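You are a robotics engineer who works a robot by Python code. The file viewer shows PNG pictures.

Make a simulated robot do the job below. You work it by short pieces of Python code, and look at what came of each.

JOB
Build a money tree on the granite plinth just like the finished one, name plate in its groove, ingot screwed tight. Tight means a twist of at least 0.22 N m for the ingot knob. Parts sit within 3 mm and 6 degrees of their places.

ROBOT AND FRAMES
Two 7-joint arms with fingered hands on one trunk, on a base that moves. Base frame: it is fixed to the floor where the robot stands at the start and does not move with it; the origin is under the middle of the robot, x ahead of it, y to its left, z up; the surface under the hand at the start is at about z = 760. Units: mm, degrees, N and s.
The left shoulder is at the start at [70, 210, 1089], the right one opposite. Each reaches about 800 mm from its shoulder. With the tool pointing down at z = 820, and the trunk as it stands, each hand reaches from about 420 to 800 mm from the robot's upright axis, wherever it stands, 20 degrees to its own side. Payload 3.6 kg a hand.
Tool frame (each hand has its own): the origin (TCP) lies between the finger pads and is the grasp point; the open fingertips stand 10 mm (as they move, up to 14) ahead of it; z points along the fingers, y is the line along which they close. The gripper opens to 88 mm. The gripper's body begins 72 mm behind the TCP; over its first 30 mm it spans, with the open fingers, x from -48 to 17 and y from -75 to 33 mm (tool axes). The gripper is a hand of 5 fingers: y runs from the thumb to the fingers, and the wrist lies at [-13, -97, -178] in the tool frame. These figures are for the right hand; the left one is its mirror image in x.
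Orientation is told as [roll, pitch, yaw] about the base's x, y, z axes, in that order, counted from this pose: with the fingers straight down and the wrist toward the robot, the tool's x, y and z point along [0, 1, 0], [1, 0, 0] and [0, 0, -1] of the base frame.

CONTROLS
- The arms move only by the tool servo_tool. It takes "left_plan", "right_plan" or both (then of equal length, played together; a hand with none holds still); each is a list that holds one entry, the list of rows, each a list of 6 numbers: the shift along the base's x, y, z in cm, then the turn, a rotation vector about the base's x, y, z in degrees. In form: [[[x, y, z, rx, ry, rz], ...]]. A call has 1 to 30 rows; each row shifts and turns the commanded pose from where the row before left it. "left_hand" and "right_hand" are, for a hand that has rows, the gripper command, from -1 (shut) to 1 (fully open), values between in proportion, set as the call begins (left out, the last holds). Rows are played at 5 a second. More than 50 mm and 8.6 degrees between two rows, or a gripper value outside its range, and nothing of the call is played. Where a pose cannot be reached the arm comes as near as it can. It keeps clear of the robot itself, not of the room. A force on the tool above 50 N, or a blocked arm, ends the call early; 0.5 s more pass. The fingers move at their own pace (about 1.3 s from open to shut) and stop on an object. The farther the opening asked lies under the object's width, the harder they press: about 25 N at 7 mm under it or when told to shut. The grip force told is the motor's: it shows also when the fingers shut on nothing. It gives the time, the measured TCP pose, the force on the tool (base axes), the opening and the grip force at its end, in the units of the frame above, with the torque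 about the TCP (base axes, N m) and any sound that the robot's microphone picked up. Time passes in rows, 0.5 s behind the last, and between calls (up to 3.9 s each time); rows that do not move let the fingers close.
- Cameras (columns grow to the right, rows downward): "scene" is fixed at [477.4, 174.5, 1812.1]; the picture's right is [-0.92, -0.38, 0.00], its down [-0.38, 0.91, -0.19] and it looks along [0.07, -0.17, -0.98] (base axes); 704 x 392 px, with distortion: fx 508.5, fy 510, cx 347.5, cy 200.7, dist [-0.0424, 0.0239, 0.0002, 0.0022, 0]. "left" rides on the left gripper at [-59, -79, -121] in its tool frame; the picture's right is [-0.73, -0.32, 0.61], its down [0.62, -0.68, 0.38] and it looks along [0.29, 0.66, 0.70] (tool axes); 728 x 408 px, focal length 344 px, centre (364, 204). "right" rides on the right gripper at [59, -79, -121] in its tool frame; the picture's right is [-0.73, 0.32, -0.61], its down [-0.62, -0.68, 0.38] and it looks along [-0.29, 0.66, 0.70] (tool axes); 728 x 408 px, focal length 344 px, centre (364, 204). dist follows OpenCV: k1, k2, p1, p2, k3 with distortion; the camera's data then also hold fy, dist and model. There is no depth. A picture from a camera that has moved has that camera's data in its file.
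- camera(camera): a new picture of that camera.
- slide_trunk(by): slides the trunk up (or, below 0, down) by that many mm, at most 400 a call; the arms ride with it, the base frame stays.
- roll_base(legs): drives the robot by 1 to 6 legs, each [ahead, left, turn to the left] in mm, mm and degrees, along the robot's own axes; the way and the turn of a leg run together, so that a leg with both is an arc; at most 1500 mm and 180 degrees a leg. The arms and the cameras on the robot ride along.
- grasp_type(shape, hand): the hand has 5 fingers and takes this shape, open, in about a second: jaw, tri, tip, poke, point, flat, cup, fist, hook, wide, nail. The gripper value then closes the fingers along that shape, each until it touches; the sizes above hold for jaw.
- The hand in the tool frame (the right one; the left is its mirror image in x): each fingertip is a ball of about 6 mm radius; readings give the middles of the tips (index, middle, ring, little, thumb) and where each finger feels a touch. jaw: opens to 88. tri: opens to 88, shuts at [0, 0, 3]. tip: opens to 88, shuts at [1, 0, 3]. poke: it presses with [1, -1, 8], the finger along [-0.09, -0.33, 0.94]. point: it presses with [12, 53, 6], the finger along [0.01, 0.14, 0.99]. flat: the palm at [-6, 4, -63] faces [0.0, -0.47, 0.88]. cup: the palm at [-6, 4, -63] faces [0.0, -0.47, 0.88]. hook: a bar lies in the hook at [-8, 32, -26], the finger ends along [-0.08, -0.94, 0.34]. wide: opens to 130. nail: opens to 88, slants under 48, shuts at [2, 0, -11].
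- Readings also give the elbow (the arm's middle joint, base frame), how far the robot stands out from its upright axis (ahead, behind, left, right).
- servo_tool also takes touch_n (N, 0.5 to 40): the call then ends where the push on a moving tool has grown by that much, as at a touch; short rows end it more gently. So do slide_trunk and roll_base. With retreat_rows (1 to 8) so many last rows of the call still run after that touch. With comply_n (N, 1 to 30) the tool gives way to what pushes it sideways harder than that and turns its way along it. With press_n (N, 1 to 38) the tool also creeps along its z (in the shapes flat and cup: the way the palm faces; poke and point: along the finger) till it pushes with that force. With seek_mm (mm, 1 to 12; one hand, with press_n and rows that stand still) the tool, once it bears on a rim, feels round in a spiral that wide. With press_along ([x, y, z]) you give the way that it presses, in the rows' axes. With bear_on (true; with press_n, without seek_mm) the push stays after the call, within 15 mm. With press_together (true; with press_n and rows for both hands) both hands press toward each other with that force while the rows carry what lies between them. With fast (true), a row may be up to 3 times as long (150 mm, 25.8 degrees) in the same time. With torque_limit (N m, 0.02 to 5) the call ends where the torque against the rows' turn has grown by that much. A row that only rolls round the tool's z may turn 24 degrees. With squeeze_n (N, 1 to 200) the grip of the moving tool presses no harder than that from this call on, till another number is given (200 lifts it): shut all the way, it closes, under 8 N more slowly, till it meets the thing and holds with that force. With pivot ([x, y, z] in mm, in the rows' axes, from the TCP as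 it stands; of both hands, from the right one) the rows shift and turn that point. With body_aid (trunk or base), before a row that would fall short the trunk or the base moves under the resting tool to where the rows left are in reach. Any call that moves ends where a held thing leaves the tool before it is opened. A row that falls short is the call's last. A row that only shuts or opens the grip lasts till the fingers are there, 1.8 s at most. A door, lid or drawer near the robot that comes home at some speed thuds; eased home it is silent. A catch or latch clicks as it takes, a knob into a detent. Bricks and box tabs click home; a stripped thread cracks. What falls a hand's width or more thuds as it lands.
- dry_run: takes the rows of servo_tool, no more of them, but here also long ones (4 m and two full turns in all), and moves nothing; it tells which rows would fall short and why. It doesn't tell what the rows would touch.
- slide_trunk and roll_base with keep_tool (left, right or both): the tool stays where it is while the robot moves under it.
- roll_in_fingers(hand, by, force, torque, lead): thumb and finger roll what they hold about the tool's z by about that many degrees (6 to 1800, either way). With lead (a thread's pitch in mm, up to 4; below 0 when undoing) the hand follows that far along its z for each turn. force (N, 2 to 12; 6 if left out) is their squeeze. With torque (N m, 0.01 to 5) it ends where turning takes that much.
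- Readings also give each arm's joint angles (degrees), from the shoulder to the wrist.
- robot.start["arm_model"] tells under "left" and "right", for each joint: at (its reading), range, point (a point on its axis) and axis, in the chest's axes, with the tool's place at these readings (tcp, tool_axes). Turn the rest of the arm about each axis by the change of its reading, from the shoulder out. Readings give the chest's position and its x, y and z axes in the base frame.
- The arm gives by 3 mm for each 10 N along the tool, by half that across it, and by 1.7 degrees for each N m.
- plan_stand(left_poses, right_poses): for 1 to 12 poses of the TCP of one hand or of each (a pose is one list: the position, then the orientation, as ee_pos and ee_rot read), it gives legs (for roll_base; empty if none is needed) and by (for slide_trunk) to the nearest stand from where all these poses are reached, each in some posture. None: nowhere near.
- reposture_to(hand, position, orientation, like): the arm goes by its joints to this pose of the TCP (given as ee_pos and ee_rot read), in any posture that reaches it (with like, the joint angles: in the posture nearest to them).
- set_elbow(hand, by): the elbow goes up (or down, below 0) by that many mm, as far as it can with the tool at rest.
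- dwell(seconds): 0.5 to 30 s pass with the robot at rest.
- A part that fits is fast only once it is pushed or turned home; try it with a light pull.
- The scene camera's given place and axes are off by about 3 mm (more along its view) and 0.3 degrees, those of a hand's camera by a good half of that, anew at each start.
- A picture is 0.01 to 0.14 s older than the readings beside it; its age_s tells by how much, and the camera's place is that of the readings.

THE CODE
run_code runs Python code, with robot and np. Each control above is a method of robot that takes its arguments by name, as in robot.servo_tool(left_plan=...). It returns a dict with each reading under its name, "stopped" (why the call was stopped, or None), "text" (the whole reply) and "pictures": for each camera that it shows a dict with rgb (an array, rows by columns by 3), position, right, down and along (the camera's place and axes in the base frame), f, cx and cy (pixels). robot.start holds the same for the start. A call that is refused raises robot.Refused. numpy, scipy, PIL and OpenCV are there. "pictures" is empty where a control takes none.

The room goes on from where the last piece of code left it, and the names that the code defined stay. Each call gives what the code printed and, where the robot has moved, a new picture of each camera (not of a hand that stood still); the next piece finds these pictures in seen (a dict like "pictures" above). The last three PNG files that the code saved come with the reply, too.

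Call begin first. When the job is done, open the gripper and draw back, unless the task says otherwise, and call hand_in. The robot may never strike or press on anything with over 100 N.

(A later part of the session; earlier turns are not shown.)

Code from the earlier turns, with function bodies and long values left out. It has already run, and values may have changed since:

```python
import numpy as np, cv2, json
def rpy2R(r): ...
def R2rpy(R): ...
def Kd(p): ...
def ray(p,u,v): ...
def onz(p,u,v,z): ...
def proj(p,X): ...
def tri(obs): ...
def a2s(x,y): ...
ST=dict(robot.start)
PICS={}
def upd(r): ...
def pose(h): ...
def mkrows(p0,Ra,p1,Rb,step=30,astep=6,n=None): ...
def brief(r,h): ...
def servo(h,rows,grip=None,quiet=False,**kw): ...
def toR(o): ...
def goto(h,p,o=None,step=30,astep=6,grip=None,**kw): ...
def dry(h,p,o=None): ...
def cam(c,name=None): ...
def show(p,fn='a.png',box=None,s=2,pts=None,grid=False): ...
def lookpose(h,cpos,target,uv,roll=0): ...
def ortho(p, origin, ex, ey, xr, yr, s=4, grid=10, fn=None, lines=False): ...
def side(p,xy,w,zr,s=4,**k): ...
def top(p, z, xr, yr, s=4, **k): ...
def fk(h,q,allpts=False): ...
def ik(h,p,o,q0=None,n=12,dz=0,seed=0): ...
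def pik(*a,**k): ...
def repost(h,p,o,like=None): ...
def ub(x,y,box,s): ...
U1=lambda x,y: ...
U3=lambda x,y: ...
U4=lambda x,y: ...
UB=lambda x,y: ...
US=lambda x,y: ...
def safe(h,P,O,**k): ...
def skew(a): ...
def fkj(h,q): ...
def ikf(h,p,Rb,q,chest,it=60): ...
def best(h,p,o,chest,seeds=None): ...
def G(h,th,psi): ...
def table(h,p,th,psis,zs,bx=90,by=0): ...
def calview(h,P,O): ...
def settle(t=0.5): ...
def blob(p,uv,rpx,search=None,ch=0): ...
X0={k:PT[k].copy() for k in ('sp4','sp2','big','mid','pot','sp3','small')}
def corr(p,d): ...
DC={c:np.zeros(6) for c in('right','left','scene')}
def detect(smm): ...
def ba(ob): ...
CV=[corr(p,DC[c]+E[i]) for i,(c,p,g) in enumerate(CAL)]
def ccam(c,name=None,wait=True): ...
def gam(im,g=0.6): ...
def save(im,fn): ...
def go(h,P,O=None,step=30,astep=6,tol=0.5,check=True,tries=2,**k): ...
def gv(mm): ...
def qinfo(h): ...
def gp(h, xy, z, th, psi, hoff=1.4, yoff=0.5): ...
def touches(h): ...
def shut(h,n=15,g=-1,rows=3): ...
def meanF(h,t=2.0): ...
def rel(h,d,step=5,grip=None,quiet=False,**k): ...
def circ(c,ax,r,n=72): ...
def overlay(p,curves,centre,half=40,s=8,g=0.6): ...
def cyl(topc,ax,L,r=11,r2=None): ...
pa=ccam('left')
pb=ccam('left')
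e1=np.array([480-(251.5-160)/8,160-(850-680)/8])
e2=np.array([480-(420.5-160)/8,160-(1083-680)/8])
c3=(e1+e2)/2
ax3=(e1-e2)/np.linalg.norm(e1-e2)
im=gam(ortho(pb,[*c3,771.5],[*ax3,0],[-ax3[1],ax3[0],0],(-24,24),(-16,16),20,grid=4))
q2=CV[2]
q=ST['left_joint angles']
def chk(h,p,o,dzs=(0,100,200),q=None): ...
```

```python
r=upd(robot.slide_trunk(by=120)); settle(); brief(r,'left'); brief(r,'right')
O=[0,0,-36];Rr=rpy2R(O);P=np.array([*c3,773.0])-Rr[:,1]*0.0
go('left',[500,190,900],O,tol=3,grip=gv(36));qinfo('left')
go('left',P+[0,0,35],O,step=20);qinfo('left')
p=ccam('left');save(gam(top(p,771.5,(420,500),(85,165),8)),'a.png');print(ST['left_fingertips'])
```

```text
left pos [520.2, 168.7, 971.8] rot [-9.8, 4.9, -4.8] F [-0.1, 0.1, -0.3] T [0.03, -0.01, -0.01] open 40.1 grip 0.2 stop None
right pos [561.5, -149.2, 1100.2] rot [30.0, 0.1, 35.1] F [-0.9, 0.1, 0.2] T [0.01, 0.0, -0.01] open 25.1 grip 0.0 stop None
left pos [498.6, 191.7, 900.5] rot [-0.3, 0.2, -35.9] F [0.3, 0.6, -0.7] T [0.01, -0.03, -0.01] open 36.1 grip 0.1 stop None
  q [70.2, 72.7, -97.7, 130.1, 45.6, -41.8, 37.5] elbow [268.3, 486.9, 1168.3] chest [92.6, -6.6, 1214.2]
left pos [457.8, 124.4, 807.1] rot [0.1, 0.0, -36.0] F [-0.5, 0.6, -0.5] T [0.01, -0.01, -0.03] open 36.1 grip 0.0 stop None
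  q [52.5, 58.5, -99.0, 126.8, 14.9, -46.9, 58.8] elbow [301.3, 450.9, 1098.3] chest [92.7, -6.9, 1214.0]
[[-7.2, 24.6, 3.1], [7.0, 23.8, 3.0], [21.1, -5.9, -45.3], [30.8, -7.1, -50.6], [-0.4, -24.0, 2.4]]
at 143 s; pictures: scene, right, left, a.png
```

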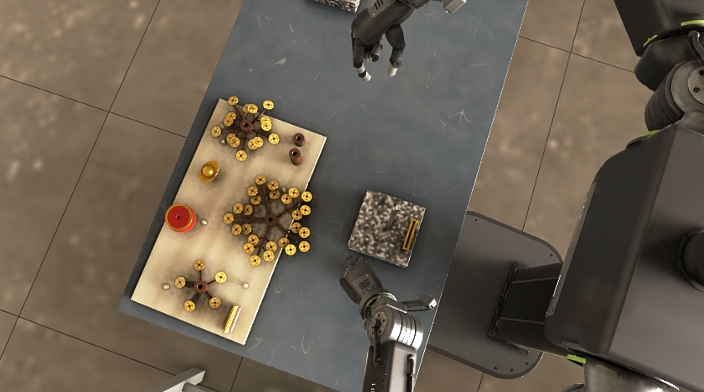

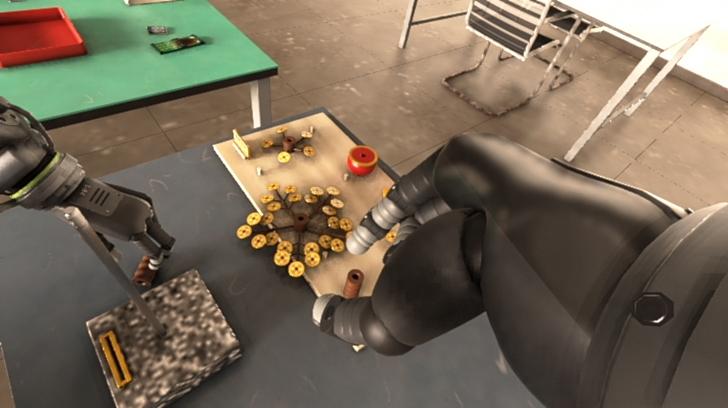

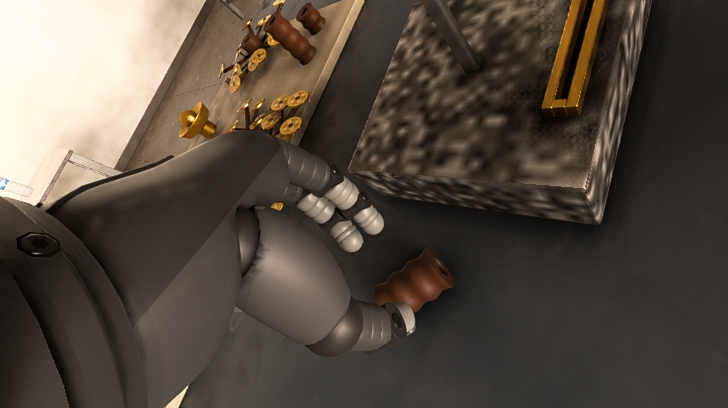

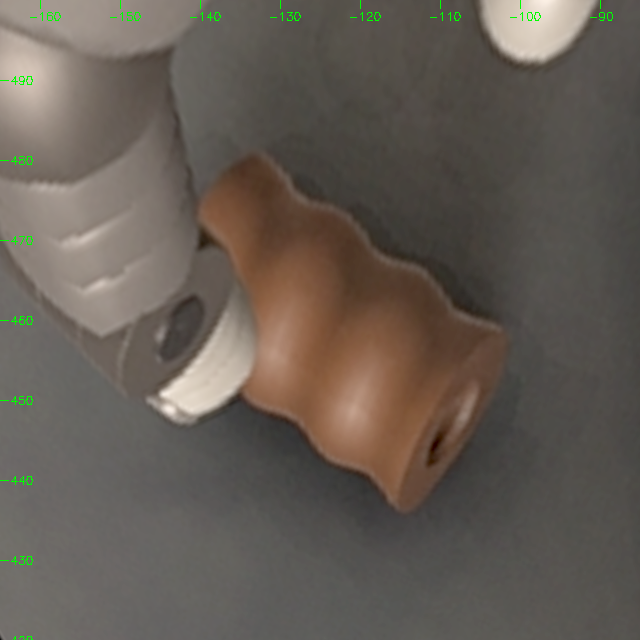

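```python
go('left',P+[0,0,10],O,step=6)
go('left',P,O,step=3,touch_n=3)
r=shut('left',5,rows=8)
pA=ccam('left')
rel('left',[0,0,6],2);settle()
for i in range(3):
    settle(4);print(ST['left_opening'],ST['left_finger_force'],ST['left_fingertips'][:2],ST['left_fingertips'][4],ST.get('left_touch'))
pB=ccam('left')
save(np.hstack([gam(show(q_,'c.png',(310,190,450,350),5)) for q_ in (pA,pB)]),'a.png')
```

```text
left pos [457.0, 124.0, 782.1] rot [-0.2, -0.3, -36.0] F [0.7, -0.7, -0.4] T [0.0, -0.01, 0.0] open 36.1 grip 0.0 stop None
left pos [457.6, 123.8, 774.0] rot [-0.3, -0.2, -35.9] F [0.1, 0.9, -0.1] T [0.01, -0.02, -0.02] open 36.1 grip 0.1 stop None
left pos [457.6, 123.8, 774.0] rot [-0.3, -0.2, -35.9] F [-0.8, 0.2, 0.7] T [0.03, 0.05, 0.0] open 15.6 grip 5.3 stop None
  tips [[-7.2, 13.4, 3.3], [6.6, 13.9, 2.3], [21.0, -4.7, -53.4], [31.6, -4.4, -57.6], [0.1, -15.8, 2.5]]
left_touch: [[-6.7, 8.3, 3.0], [6.2, 7.7, 3.6], -, -, [0.1, -11.6, 3.0]]
left pos [457.3, 122.6, 779.9] rot [-0.3, -0.1, -36.3] F [0.4, -1.0, -0.2] T [-0.02, -0.03, 0.01] open 15.6 grip 5.3 stop None
15.7 5.9 [[-7.5, 12.9, 3.4], [6.6, 13.9, 2.3]] [0.1, -15.8, 2.5] [[-6.9, 7.9, 2.7], [8.0, 7.9, 2.6], None, None, [0.0, -11.7, 3.1]]
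15.6 5.2 [[-7.5, 12.9, 3.4], [7.1, 12.8, 3.7]] [0.3, -15.9, 2.5] [[-6.2, 8.6, 2.5], [7.1, 9.3, 2.8], None, None, [0.5, -11.6, 2.9]]
15.6 4.7 [[-7.5, 12.9, 3.4], [7.1, 12.8, 3.7]] [0.3, -15.9, 2.5] [[-7.0, 8.0, 2.9], [7.4, 9.2, 3.2], None, None, [-0.9, -11.9, 3.3]]
at 170 s; pictures: scene, left, c.png, a.png
```

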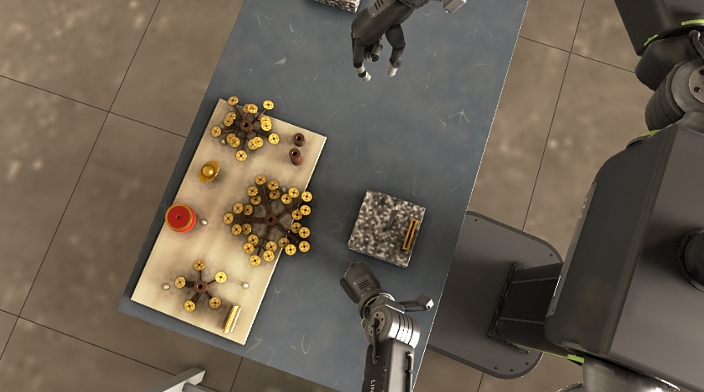

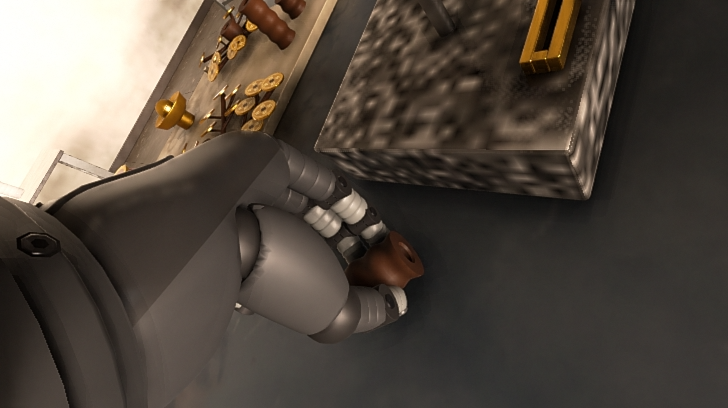

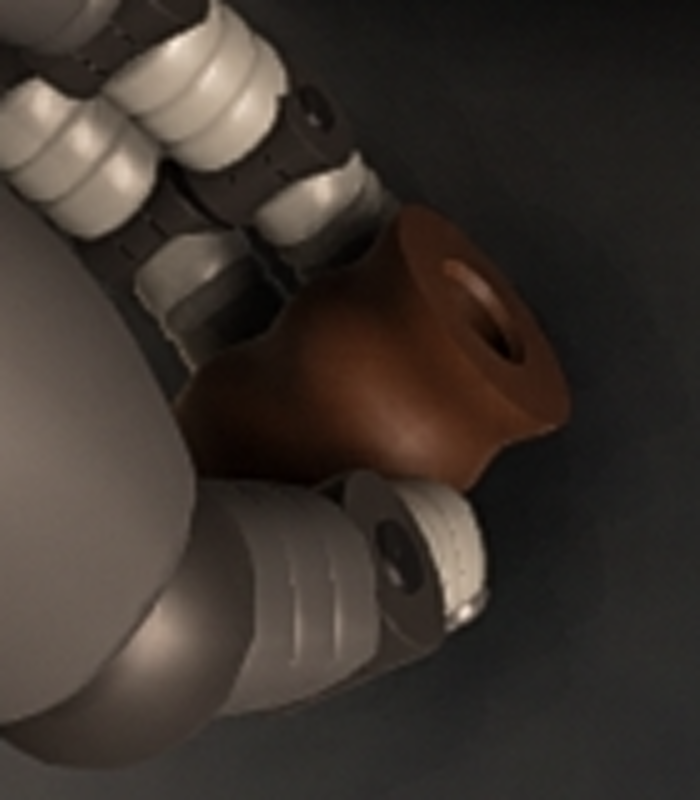

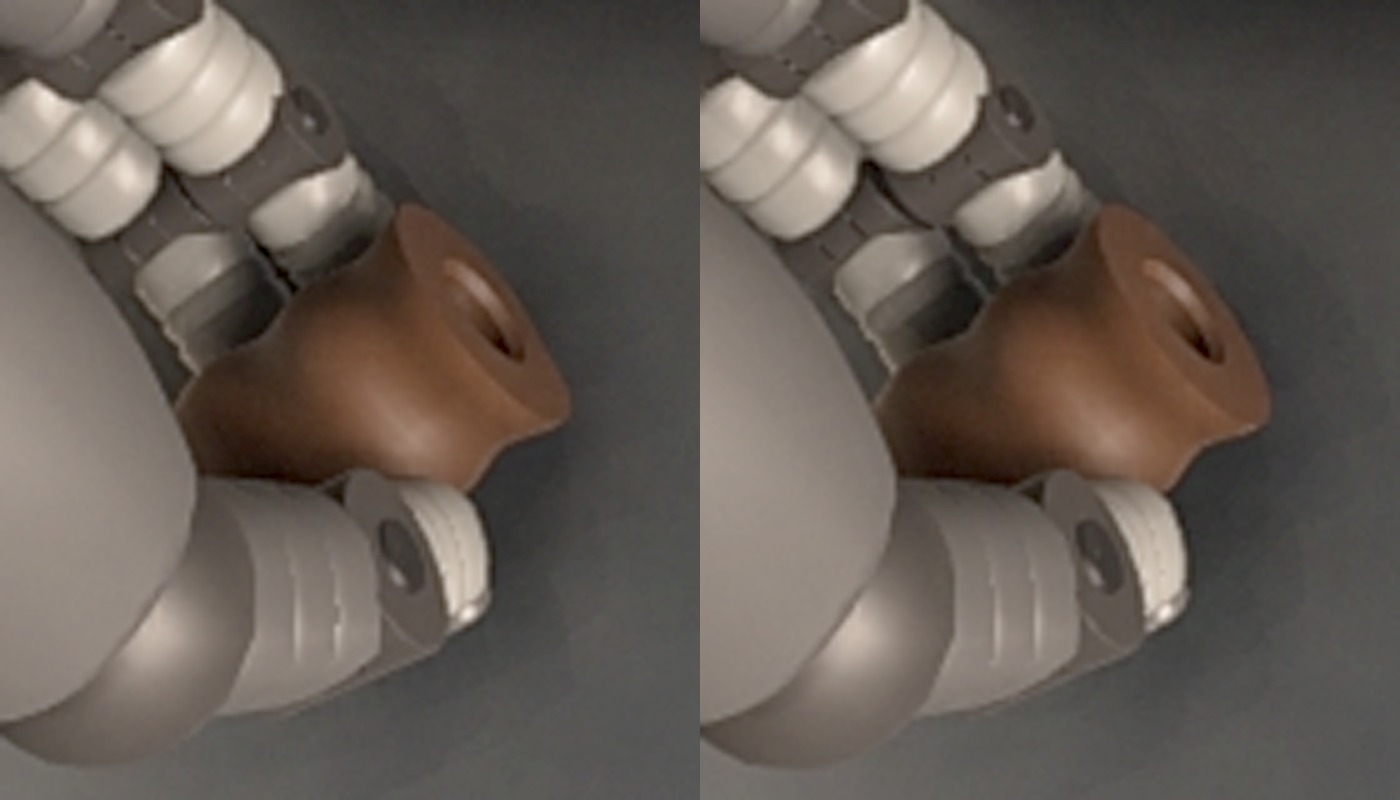

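```python
def tp(h): print('  open',ST[h+'_opening'],'grip',ST[h+'_finger_force'],'tips',[ST[h+'_fingertips'][i] for i in (0,1,4)],'touch',ST.get(h+'_touch'))
go('left',[545,260,781],[0,0,-36],step=12,tol=1.5);tp('left')
go('left',[545,260,774.3],[0,0,-36],step=2,touch_n=3);tp('left');print(meanF('left'))
servo('left',[[0]*6]*5,grip=gv(32));tp('left')
rel('left',[0,0,45],8);settle()
p=ccam('left');s=ccam('scene');save(np.hstack([gam(top(q_,771,(505,585),(220,300),8)) for q_ in (p,s)]),'a.png')
```

```text
left pos [545.6, 258.7, 781.4] rot [-0.2, -0.2, -36.0] F [-0.4, 0.9, 0.1] T [0.03, -0.01, -0.01] open 15.6 grip 4.8 stop None
  open 15.6 grip 4.8 tips [[-7.5, 12.9, 3.4], [7.1, 12.8, 3.7], [0.3, -15.9, 2.5]] touch [[-7.5, 8.6, 2.4], [6.9, 8.6, 3.8], None, None, [0.1, -12.1, 3.0]]
left pos [544.6, 258.3, 774.6] rot [0.5, 0.1, -36.1] F [0.4, 0.3, -0.4] T [-0.03, 0.01, 0.03] open 15.6 grip 5.5 stop None
  open 15.6 grip 5.5 tips [[-7.5, 12.9, 3.4], [7.1, 12.8, 3.7], [0.3, -15.9, 2.5]] touch [[-6.9, 8.3, 3.0], [7.1, 9.8, 3.8], None, None, [0.6, -12.1, 2.6]]
[-0.07  0.17 -0.28]
left pos [544.7, 258.3, 774.7] rot [0.5, 0.1, -36.1] F [0.9, -0.5, 0.6] T [-0.01, 0.0, 0.02] open 30.9 grip 0.1 stop None
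  open 30.9 grip 0.1 tips [[-8.0, 21.6, 4.2], [6.8, 21.9, 4.4], [0.7, -23.2, 2.7]] touch [[-6.4, 9.4, 3.7], [6.7, 9.1, 2.7], None, None, [-0.2, -11.7, 3.1]]
left pos [543.1, 262.0, 817.7] rot [0.6, 0.1, -36.0] F [-0.3, 0.3, -0.1] T [0.01, 0.02, 0.01] open 30.9 grip 0.1 stop None
at 187 s; pictures: scene, left, a.png
```

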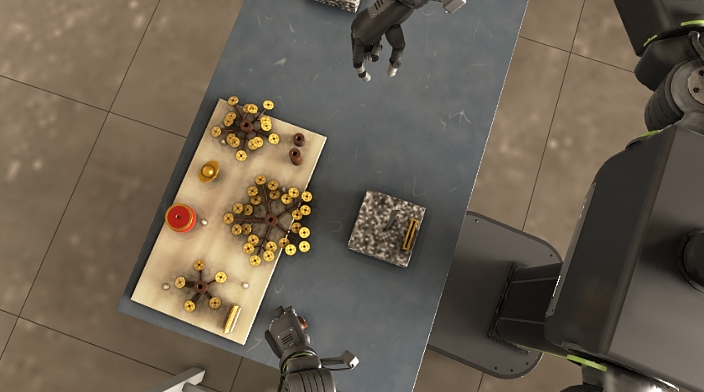

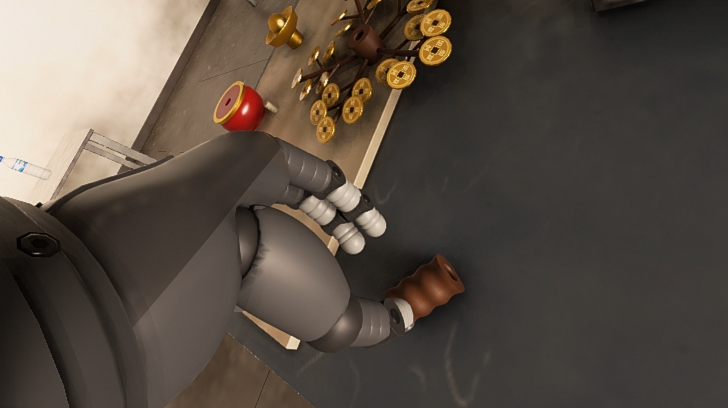

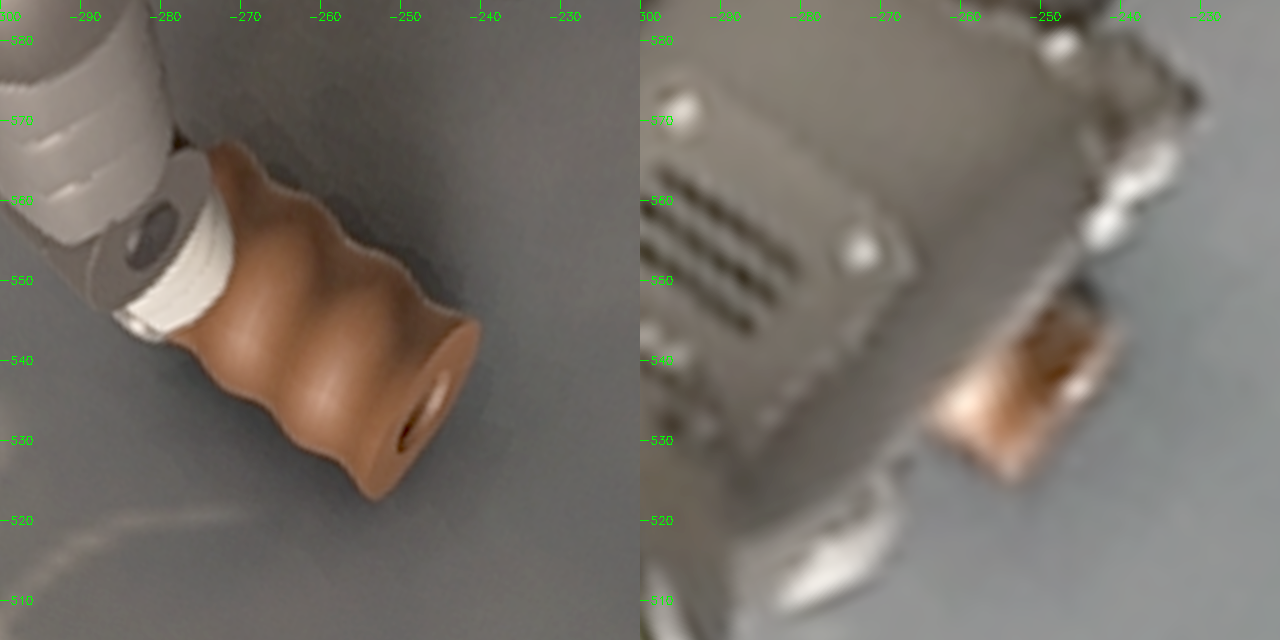

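```python
def upd(r):
    for h in ('left','right'):
        if h+'_ee_pos' in r: ST.pop(h+'_touch',None)
    for k,v in r.items():
        if k!='pictures': ST[k]=v
    return r
upd(robot.grasp_type(shape='tip',hand='left'))
O=[45,0,-35];Rr=rpy2R(O)
a=np.array([.574,.819,0]);cc=np.array([544.3,261.1,771.0])
P=cc-9*a-Rr@np.array([0,-1.0,2.5]);print(P)
go('left',P+[0,0,45],O,grip=gv(34),tol=1);qinfo('left');tp('left')
p=ccam('left');save(overlay(p,cyl(cc-18*a,-a,36,11.5),cc,60,6),'a.png')
```

```text
[538.94 251.71 772.77]
left pos [540.2, 251.9, 818.7] rot [45.2, -0.2, -35.0] F [0.2, 0.2, -0.2] T [0.01, -0.01, -0.02] open 34.8 grip 0.1 stop None
  q [57.9, 57.9, -109.5, 120.3, -13.9, -71.0, 52.6] elbow [310.7, 448.8, 1107.4] chest [92.3, -7.8, 1214.0]
  open 34.8 grip 0.1 tips [[0.8, 23.3, 2.6], [7.2, -3.1, -39.3], [0.4, -24.2, 2.7]] touch None
at 193 s; pictures: scene, left, a.png
```

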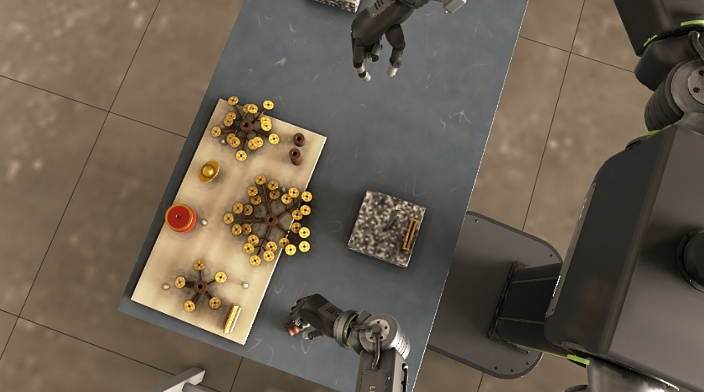

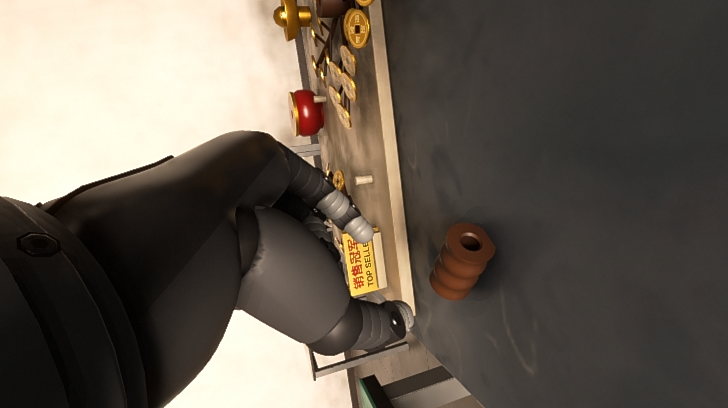

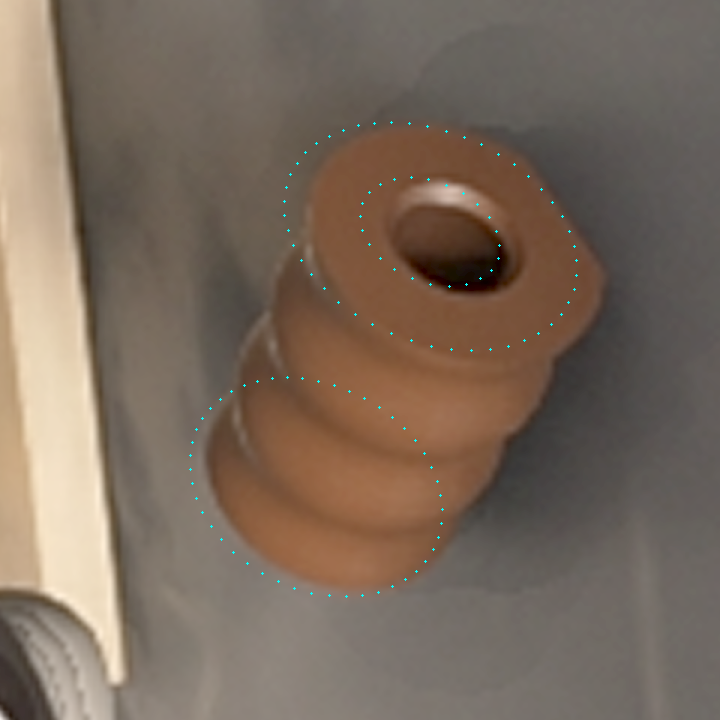

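```python
uv=proj(p,cc);x0,y0=int(uv[0]-60),int(uv[1]-60)
e=(p,)+ub(455,237,(x0,y0),6);o_,r_=ray(*e)
# intersect with the end-face plane
f0=cc-18*a;t=((f0-o_)@a)/(r_@a);Xf=o_+t*r_;print(Xf,Xf-f0)
cc2=Xf+18*a;P=cc2-9*a-Rr@np.array([0,-1.0,2.5]);print(P)
go('left',P+[0,0,12],O,step=8)
go('left',P,O,step=3,touch_n=3)
shut('left',5,rows=8);pA=ccam('left')
rel('left',[0,0,7],2);settle()
for i in range(2): settle(4);tp('left')
pB=ccam('left')
save(np.hstack([gam(show(q_,'c.png',(310,190,450,350),5)) for q_ in (pA,pB)]),'a.png')
```

```text
[533.04 247.01 769.32] [-0.93  0.65 -1.68]
[538.01 252.36 771.08]
left pos [537.5, 252.1, 781.4] rot [44.9, -0.4, -34.9] F [0.2, -0.5, 0.4] T [0.01, 0.0, -0.03] open 34.8 grip 0.0 stop None
left pos [535.9, 252.0, 771.0] rot [44.9, -0.3, -35.4] F [0.3, 0.1, 0.3] T [-0.02, -0.01, -0.02] open 34.8 grip 0.1 stop None
left pos [536.0, 252.0, 771.0] rot [44.9, -0.3, -35.4] F [-0.5, -0.5, 0.1] T [0.01, 0.02, 0.0] open 17.0 grip 5.0 stop None
  tips [[0.1, 12.8, 3.6], [7.0, -2.4, -48.4], [20.8, -3.8, -54.0], [31.1, -5.9, -57.5], [-0.3, -16.4, 1.9]]
left_touch: [[0.1, 8.7, 3.3], -, -, -, [0.5, -11.0, 1.5]]
left pos [536.4, 251.3, 778.2] rot [44.9, -0.3, -35.4] F [0.7, 0.3, -0.7] T [-0.01, -0.01, 0.01] open 17.0 grip 4.9 stop None
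  open 17.0 grip 5.3 tips [[0.1, 12.8, 3.6], [7.0, -2.4, -48.4], [-0.3, -16.4, 1.9]] touch [[0.1, 9.0, 3.0], None, None, None, [0.3, -11.4, 1.7]]
  open 17.0 grip 5.0 tips [[0.1, 12.8, 3.6], [7.0, -2.4, -48.4], [-0.3, -16.4, 1.9]] touch [[-0.1, 8.8, 3.3], None, None, None, [0.6, -11.2, 2.7]]
at 216 s; pictures: scene, left, c.png, a.png
```

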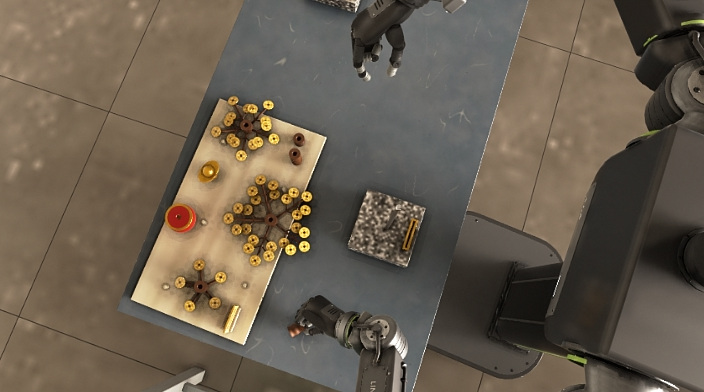

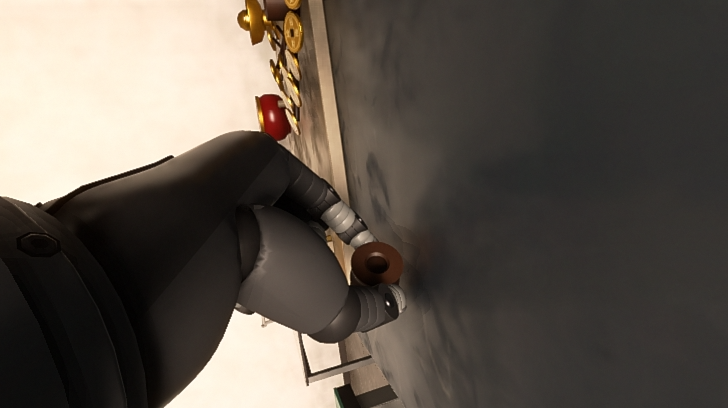

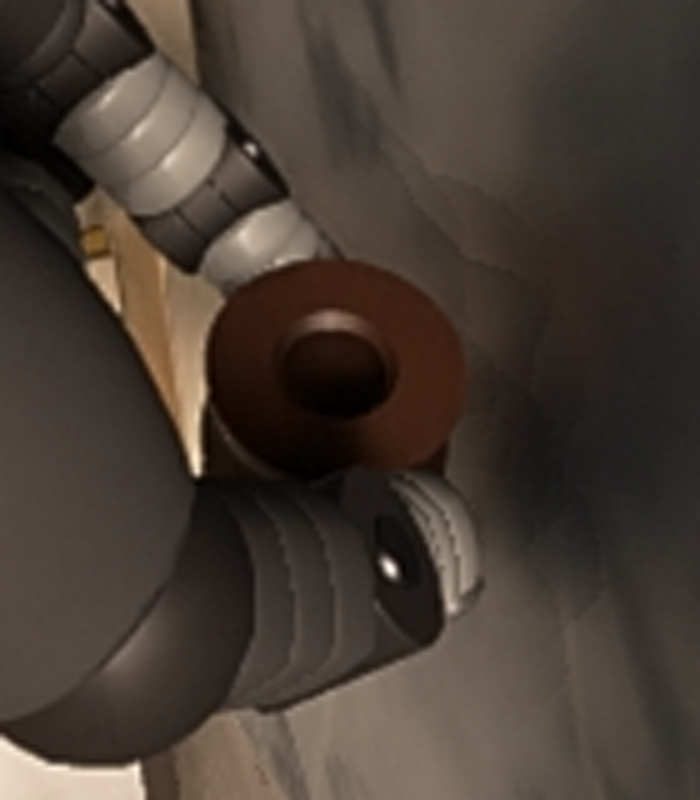

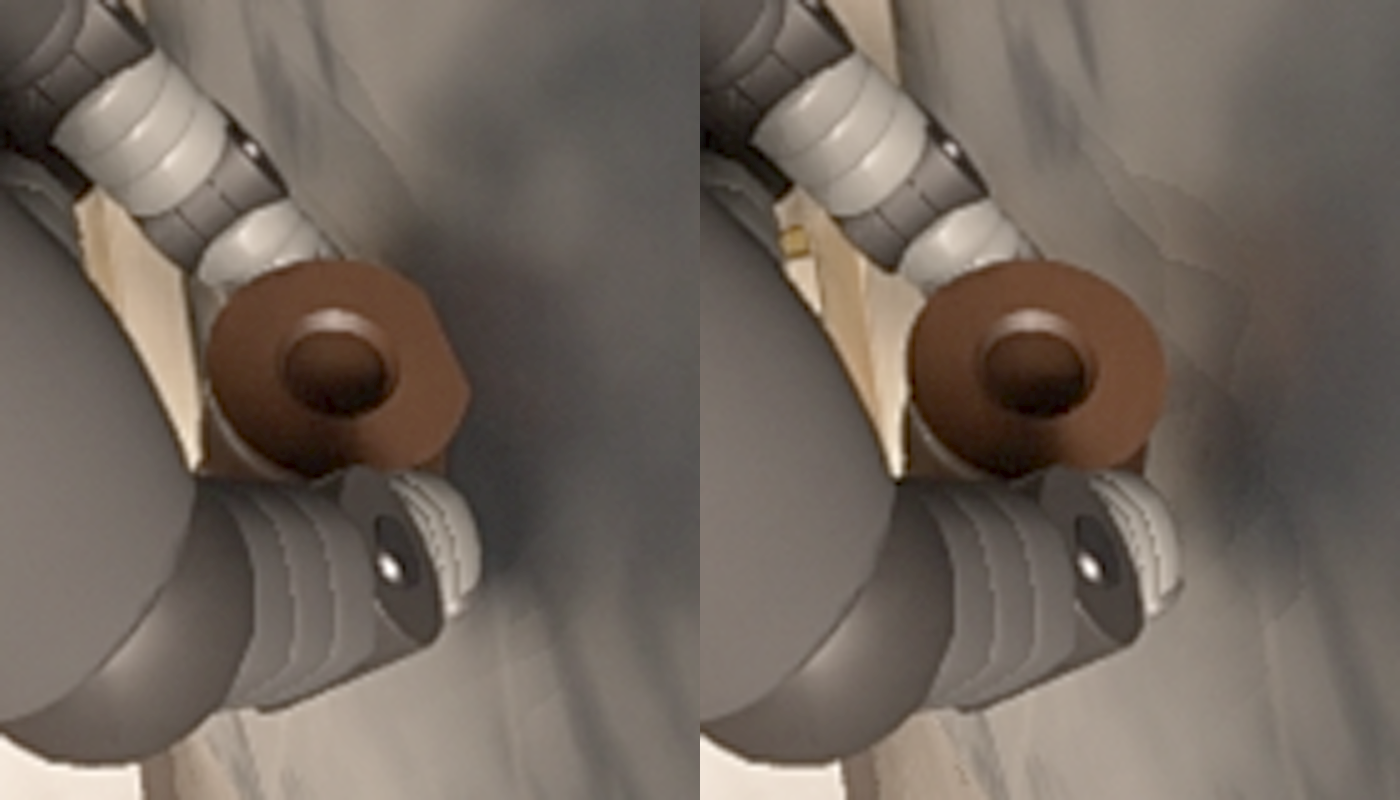

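```python
go('left',[538,250,795],[20,0,-35],tol=3,astep=4);tp('left')
go('left',[545,245,803],[-45,0,-25],tol=1,astep=4);tp('left');qinfo('left')
go('right',[560,-40,880],[20,-35,62],tol=3);qinfo('right')
p=ccam('right');pl=ccam('left');p0,Ra=pose('left')
tc=p0+Ra@np.array([0,-1.3,2.5])+[0,0,7];cv_=cyl(tc,[0,0,1],36,11.5)
save(np.hstack([overlay(pl,cv_,tc-[0,0,18],48,7),overlay(p,cv_,tc-[0,0,18],28,12)]),'a.png')
```

```text
left pos [537.5, 251.2, 795.6] rot [20.0, 0.0, -34.9] F [0.0, 0.0, 0.0] T [0.0, -0.03, 0.01] open 17.0 grip 5.5 stop None
  open 17.0 grip 5.5 tips [[0.1, 12.8, 3.6], [7.0, -2.4, -48.4], [-0.3, -16.4, 1.9]] touch [[-0.8, 8.6, 3.0], None, None, None, [0.2, -9.9, 1.5]]
left pos [544.2, 244.7, 802.6] rot [-45.0, 0.0, -24.8] F [-0.2, 0.7, -0.4] T [-0.03, 0.01, 0.04] open 16.9 grip 4.6 stop None
  open 16.9 grip 4.6 tips [[0.1, 12.8, 3.6], [7.0, -2.4, -48.4], [0.6, -15.2, 1.9]] touch [[0.6, 9.9, 2.6], None, None, None, [-0.1, -10.7, 2.6]]
  q [21.4, 55.3, -44.3, 77.6, 123.5, -49.0, -32.2] elbow [248.5, 443.8, 1045.0] chest [92.4, -7.0, 1214.8]
right pos [560.8, -41.8, 878.7] rot [20.2, -35.2, 61.9] F [0.2, -0.2, -0.2] T [0.04, 0.01, -0.02] open 25.1 grip 0.0 stop None
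  q [32.3, 39.8, -54.8, 91.0, 123.0, -38.5, -64.9] elbow [306.2, -394.1, 1010.8] chest [91.7, -6.9, 1214.2]
at 229 s; pictures: scene, right, left, a.png
```

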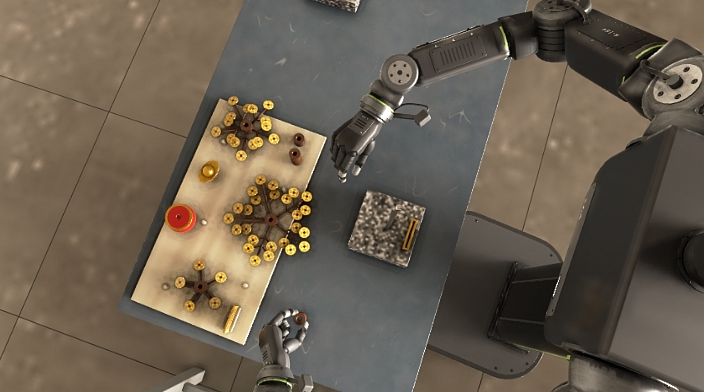

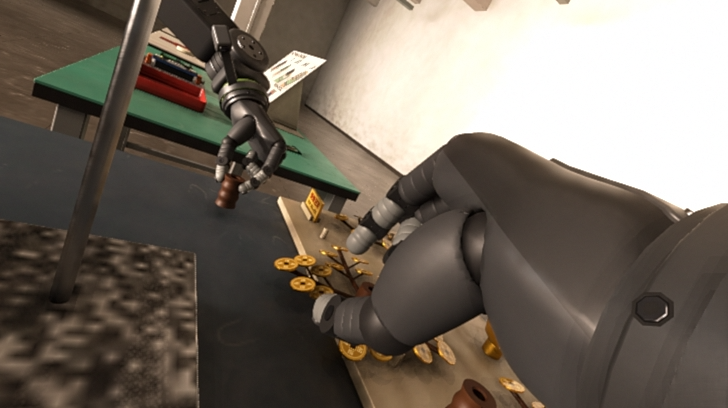

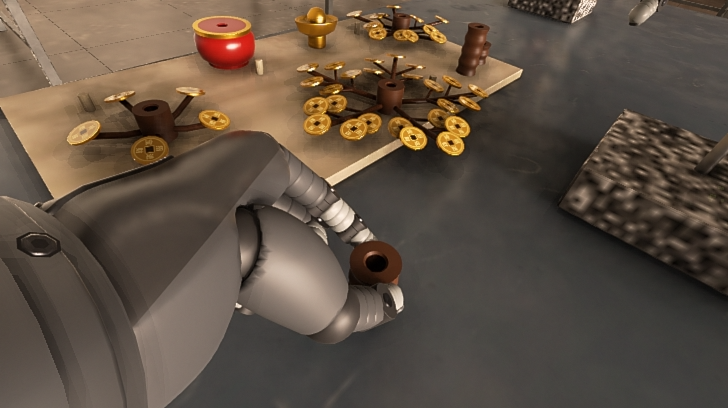

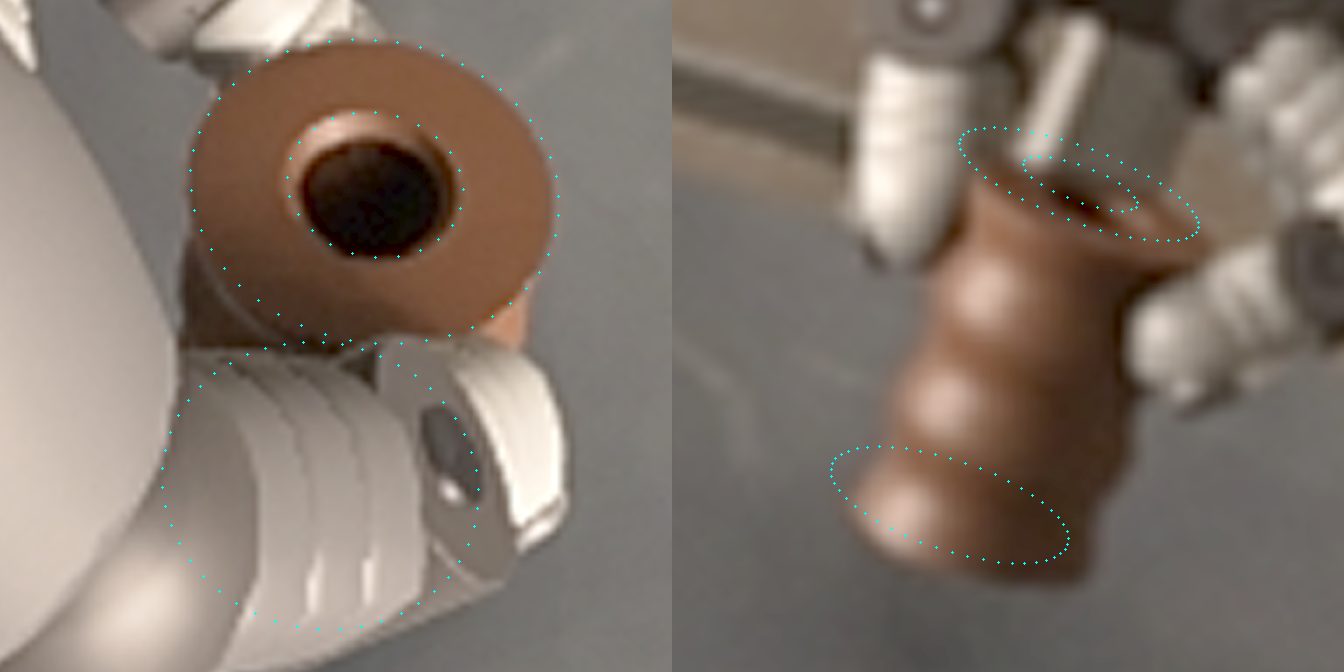

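```python
rel('left',[0,0,-6],2);settle();print(ST['left_ee_pos'])
for i in range(8):
    rel('left',[0,0,-1],1,quiet=True);F=meanF('left',1.0);print(ST['left_ee_pos'],F)
    if F[2]>0.9: break
```

```text
left pos [545.2, 243.7, 797.1] rot [-45.1, 0.1, -25.0] F [0.5, -0.4, -0.5] T [0.0, -0.01, 0.01] open 18.2 grip 4.7 stop None
[545.3, 243.7, 797.1]
[543.9, 245.2, 796.3] [-0.1  -0.06 -0.22]
[545.3, 244.3, 794.7] [-0.01  0.06 -0.41]
[545.4, 246.1, 792.6] [-0.16 -0.03 -0.43]
[545.1, 244.6, 791.4] [ 0.13 -0.08 -0.13]
[545.5, 244.6, 791.1] [ 0.13  0.12 -0.29]
[545.9, 245.9, 790.7] [ 0.15 -0.19  0.02]
[545.8, 245.9, 790.3] [ 0.   -0.54  2.05]
at 241 s; pictures: scene, left
```

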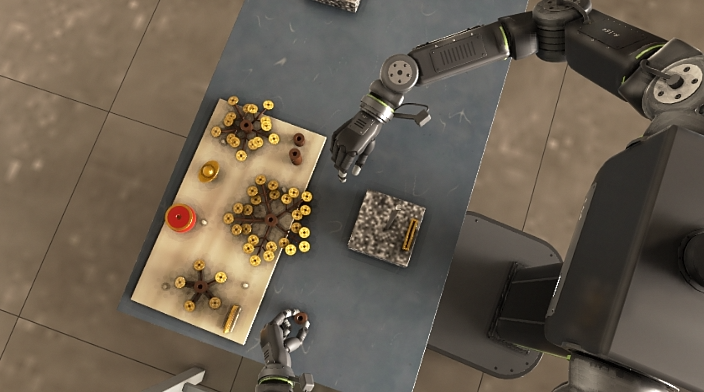

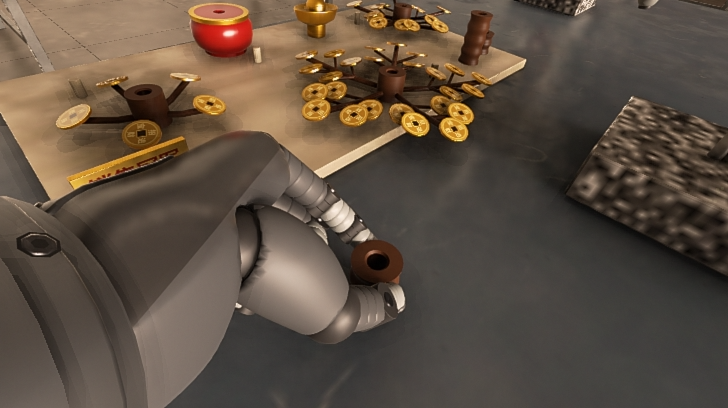

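```python
servo('left',[[0]*6]*6,grip=gv(38));tp('left')
rel('left',[0,0,35],7);settle();pl=ccam('left');p=ccam('right')
save(np.hstack([gam(top(pl,796,(515,575),(215,275),10,grid=5)),gam(side(p,[544,244],30,(750,810),10,grid=5))]),'a.png');print(p['position'])
```

```text
left pos [545.2, 245.0, 789.3] rot [-45.1, 0.0, -25.0] F [0.4, 0.1, 0.2] T [-0.02, 0.0, -0.01] open 37.3 grip 0.0 stop None
  open 37.3 grip 0.0 tips [[0.5, 24.5, 5.0], [7.6, -2.8, -40.7], [-0.5, -25.8, 2.5]] touch None
left pos [544.1, 244.7, 823.6] rot [-45.0, 0.0, -24.9] F [-0.9, 0.4, -0.5] T [0.0, -0.04, 0.01] open 37.3 grip 0.1 stop None
[ 482.72 -160.32  941.34]
at 247 s; pictures: scene, left, a.png
```

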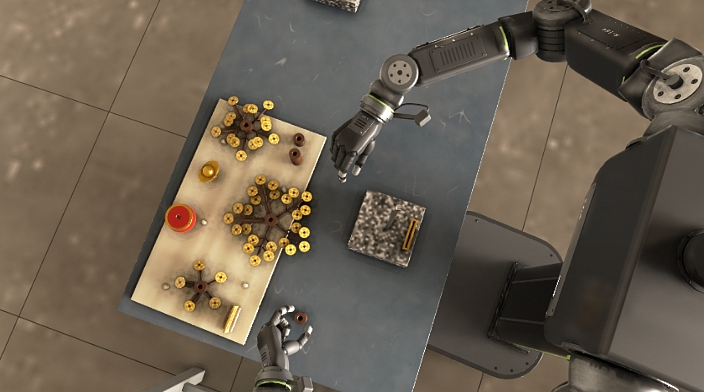

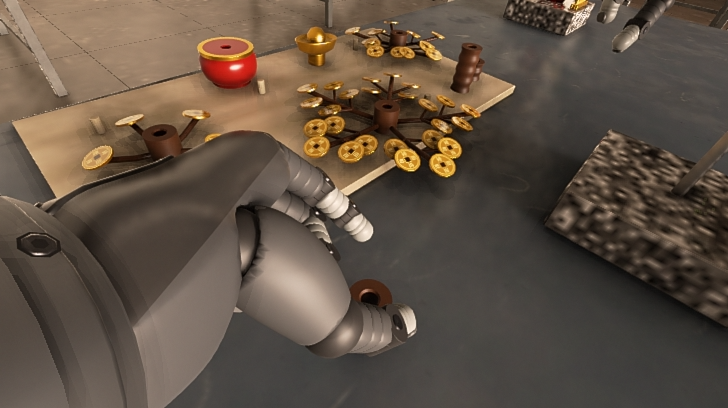

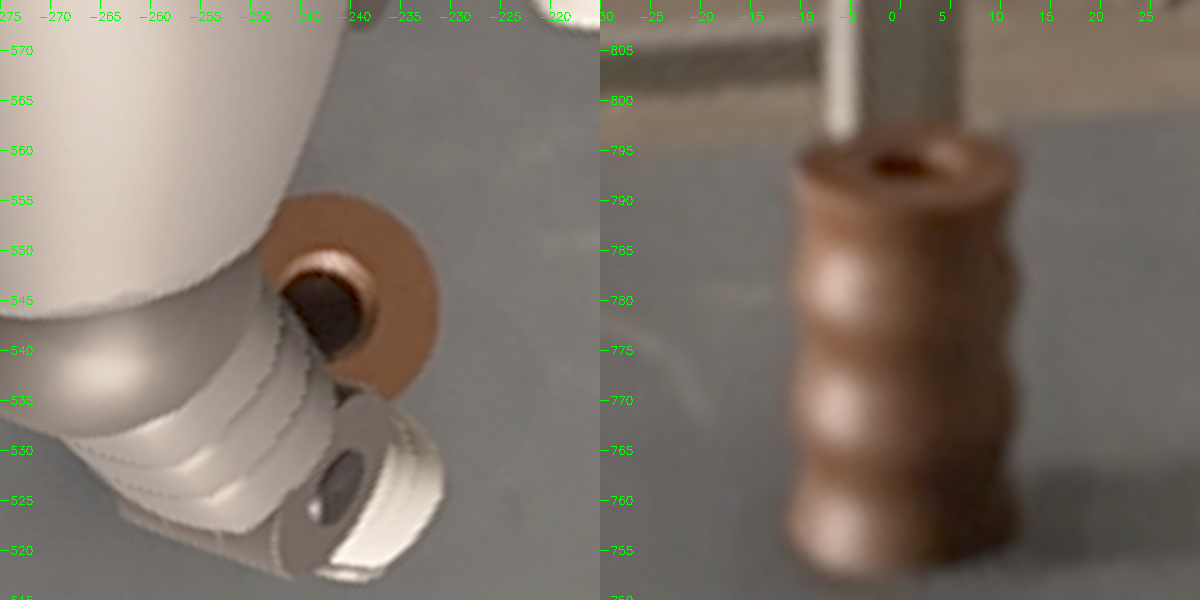

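```python
SP3=np.array([544.6,242.6,795.5])
def trunk(z):
    d=z-ST['chest position'][2]
    r=upd(robot.slide_trunk(by=float(d),keep_tool='both'));print('trunk',r['chest position'],r['stopped']);settle()
go('left',[640,250,920],G('left',30,0),tol=4)
go('right',[580,-130,980],G('right',30,35),tol=4)
trunk(1080);qinfo('left');qinfo('right')
upd(robot.grasp_type(shape='tri',hand='left'))
P,O=gp('left',X0['pot'],791,30,28,hoff=1.0,yoff=-1.0)
go('left',P+[0,0,50],O,grip=gv(76),tol=1);qinfo('left');tp('left')
p=ccam('left');save(gam(top(p,805.5,(800,900),(107,207),8,grid=5)),'a.png')
```

```text
left pos [640.3, 248.8, 918.4] rot [-29.7, -0.1, -0.1] F [-0.6, 0.8, -0.1] T [0.02, 0.0, 0.01] open 37.7 grip 0.0 stop None
right pos [581.7, -128.4, 979.2] rot [29.4, 0.2, 34.9] F [-0.5, 0.4, 0.2] T [0.0, 0.03, -0.02] open 25.1 grip 0.0 stop None
trunk [93.1, -7.9, 1078.2] None
  q [58.3, 68.3, -52.6, 105.8, 81.5, -54.0, 42.8] elbow [282.2, 480.5, 1022.5] chest [93.0, -7.9, 1078.3]
  q [82.3, 57.0, -70.5, 107.1, 105.2, -60.2, 22.1] elbow [352.2, -460.3, 1062.5] chest [93.0, -7.9, 1078.3]
left pos [849.7, 158.7, 841.5] rot [-30.1, -0.3, 28.3] F [0.1, 0.4, 0.2] T [0.0, 0.0, -0.02] open 78.4 grip 0.0 stop None
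  q [68.7, 22.7, -60.7, 53.1, 43.9, -50.2, 68.9] elbow [436.9, 299.4, 982.9] chest [93.3, -8.7, 1077.9]
  open 78.4 grip 0.0 tips [[-6.8, 39.1, 4.0], [8.2, 43.6, 2.4], [-0.2, -45.7, 3.3]] touch None
at 263 s; pictures: scene, right, left, a.png
```

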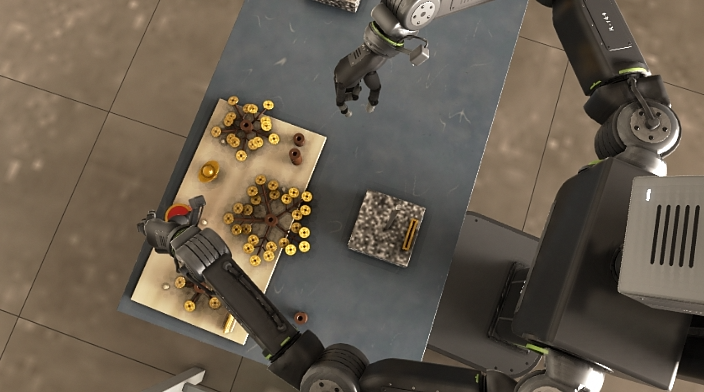

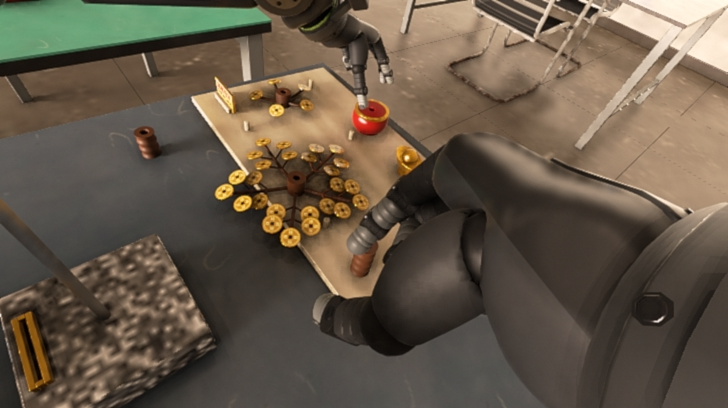

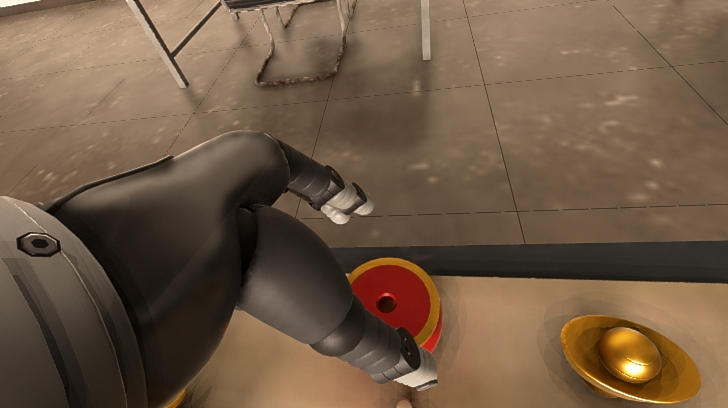

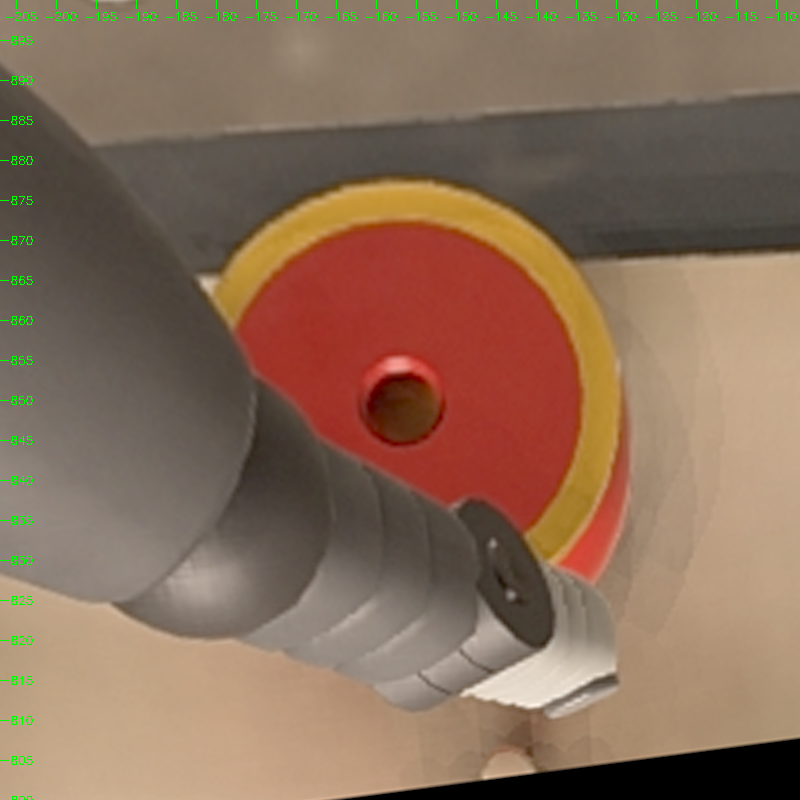

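```python
print('peg',onz(CV[7],*a2s(415,648),785))
P,O=gp('left',[849.3,157.0],791,30,42,hoff=1.0,yoff=-1.0)
go('left',P+[0,0,35],O,tol=1,grip=gv(78));tp('left')
go('left',P+[0,0,12],O,step=5,touch_n=3,tol=1)
go('left',P,O,step=3,touch_n=3,tol=0.8);print(meanF('left'));qinfo('left')
shut('left',8,rows=8);print(meanF('left'))
pA=ccam('left');save(gam(top(pA,805.5,(800,900),(107,207),8,grid=5)),'a.png')
```

```text
peg [804.39 145.88 785.  ]
left pos [850.2, 158.1, 825.8] rot [-29.7, 0.3, 42.0] F [-0.1, -0.4, 0.5] T [0.03, -0.03, 0.0] open 79.9 grip 0.1 stop None
  open 79.9 grip 0.1 tips [[-7.0, 43.5, 3.8], [8.2, 43.6, 2.4], [-0.3, -46.5, 3.2]] touch None
left pos [849.7, 159.2, 803.5] rot [-30.2, 0.0, 42.0] F [0.3, -0.2, 0.5] T [-0.01, 0.01, -0.01] open 79.9 grip 0.0 stop None
left pos [849.8, 158.7, 790.8] rot [-29.8, -0.1, 42.0] F [0.1, 1.4, 0.4] T [0.0, -0.02, 0.01] open 79.9 grip 0.0 stop None
[ 0.15  0.09 -0.01]
  q [64.8, 18.0, -61.9, 49.7, 27.8, -52.4, 89.6] elbow [437.2, 275.3, 964.5] chest [93.3, -8.8, 1077.9]
left pos [849.2, 158.5, 791.0] rot [-29.8, 0.0, 42.0] F [0.1, 0.2, -0.6] T [0.01, 0.03, -0.02] open 57.7 grip 7.6 stop None
  tips [[-6.5, 37.9, 5.8], [6.9, 30.3, 3.4], [20.9, -4.4, -55.2], [31.0, -4.6, -59.2], [0.1, -31.7, 2.6]]
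left_touch: [[-7.4, 26.9, -13.1], [7.8, 25.8, 3.5], -, -, [-0.2, -28.4, 1.4]]
[-0.08  0.07  0.06]
at 281 s; pictures: scene, left, a.png
```

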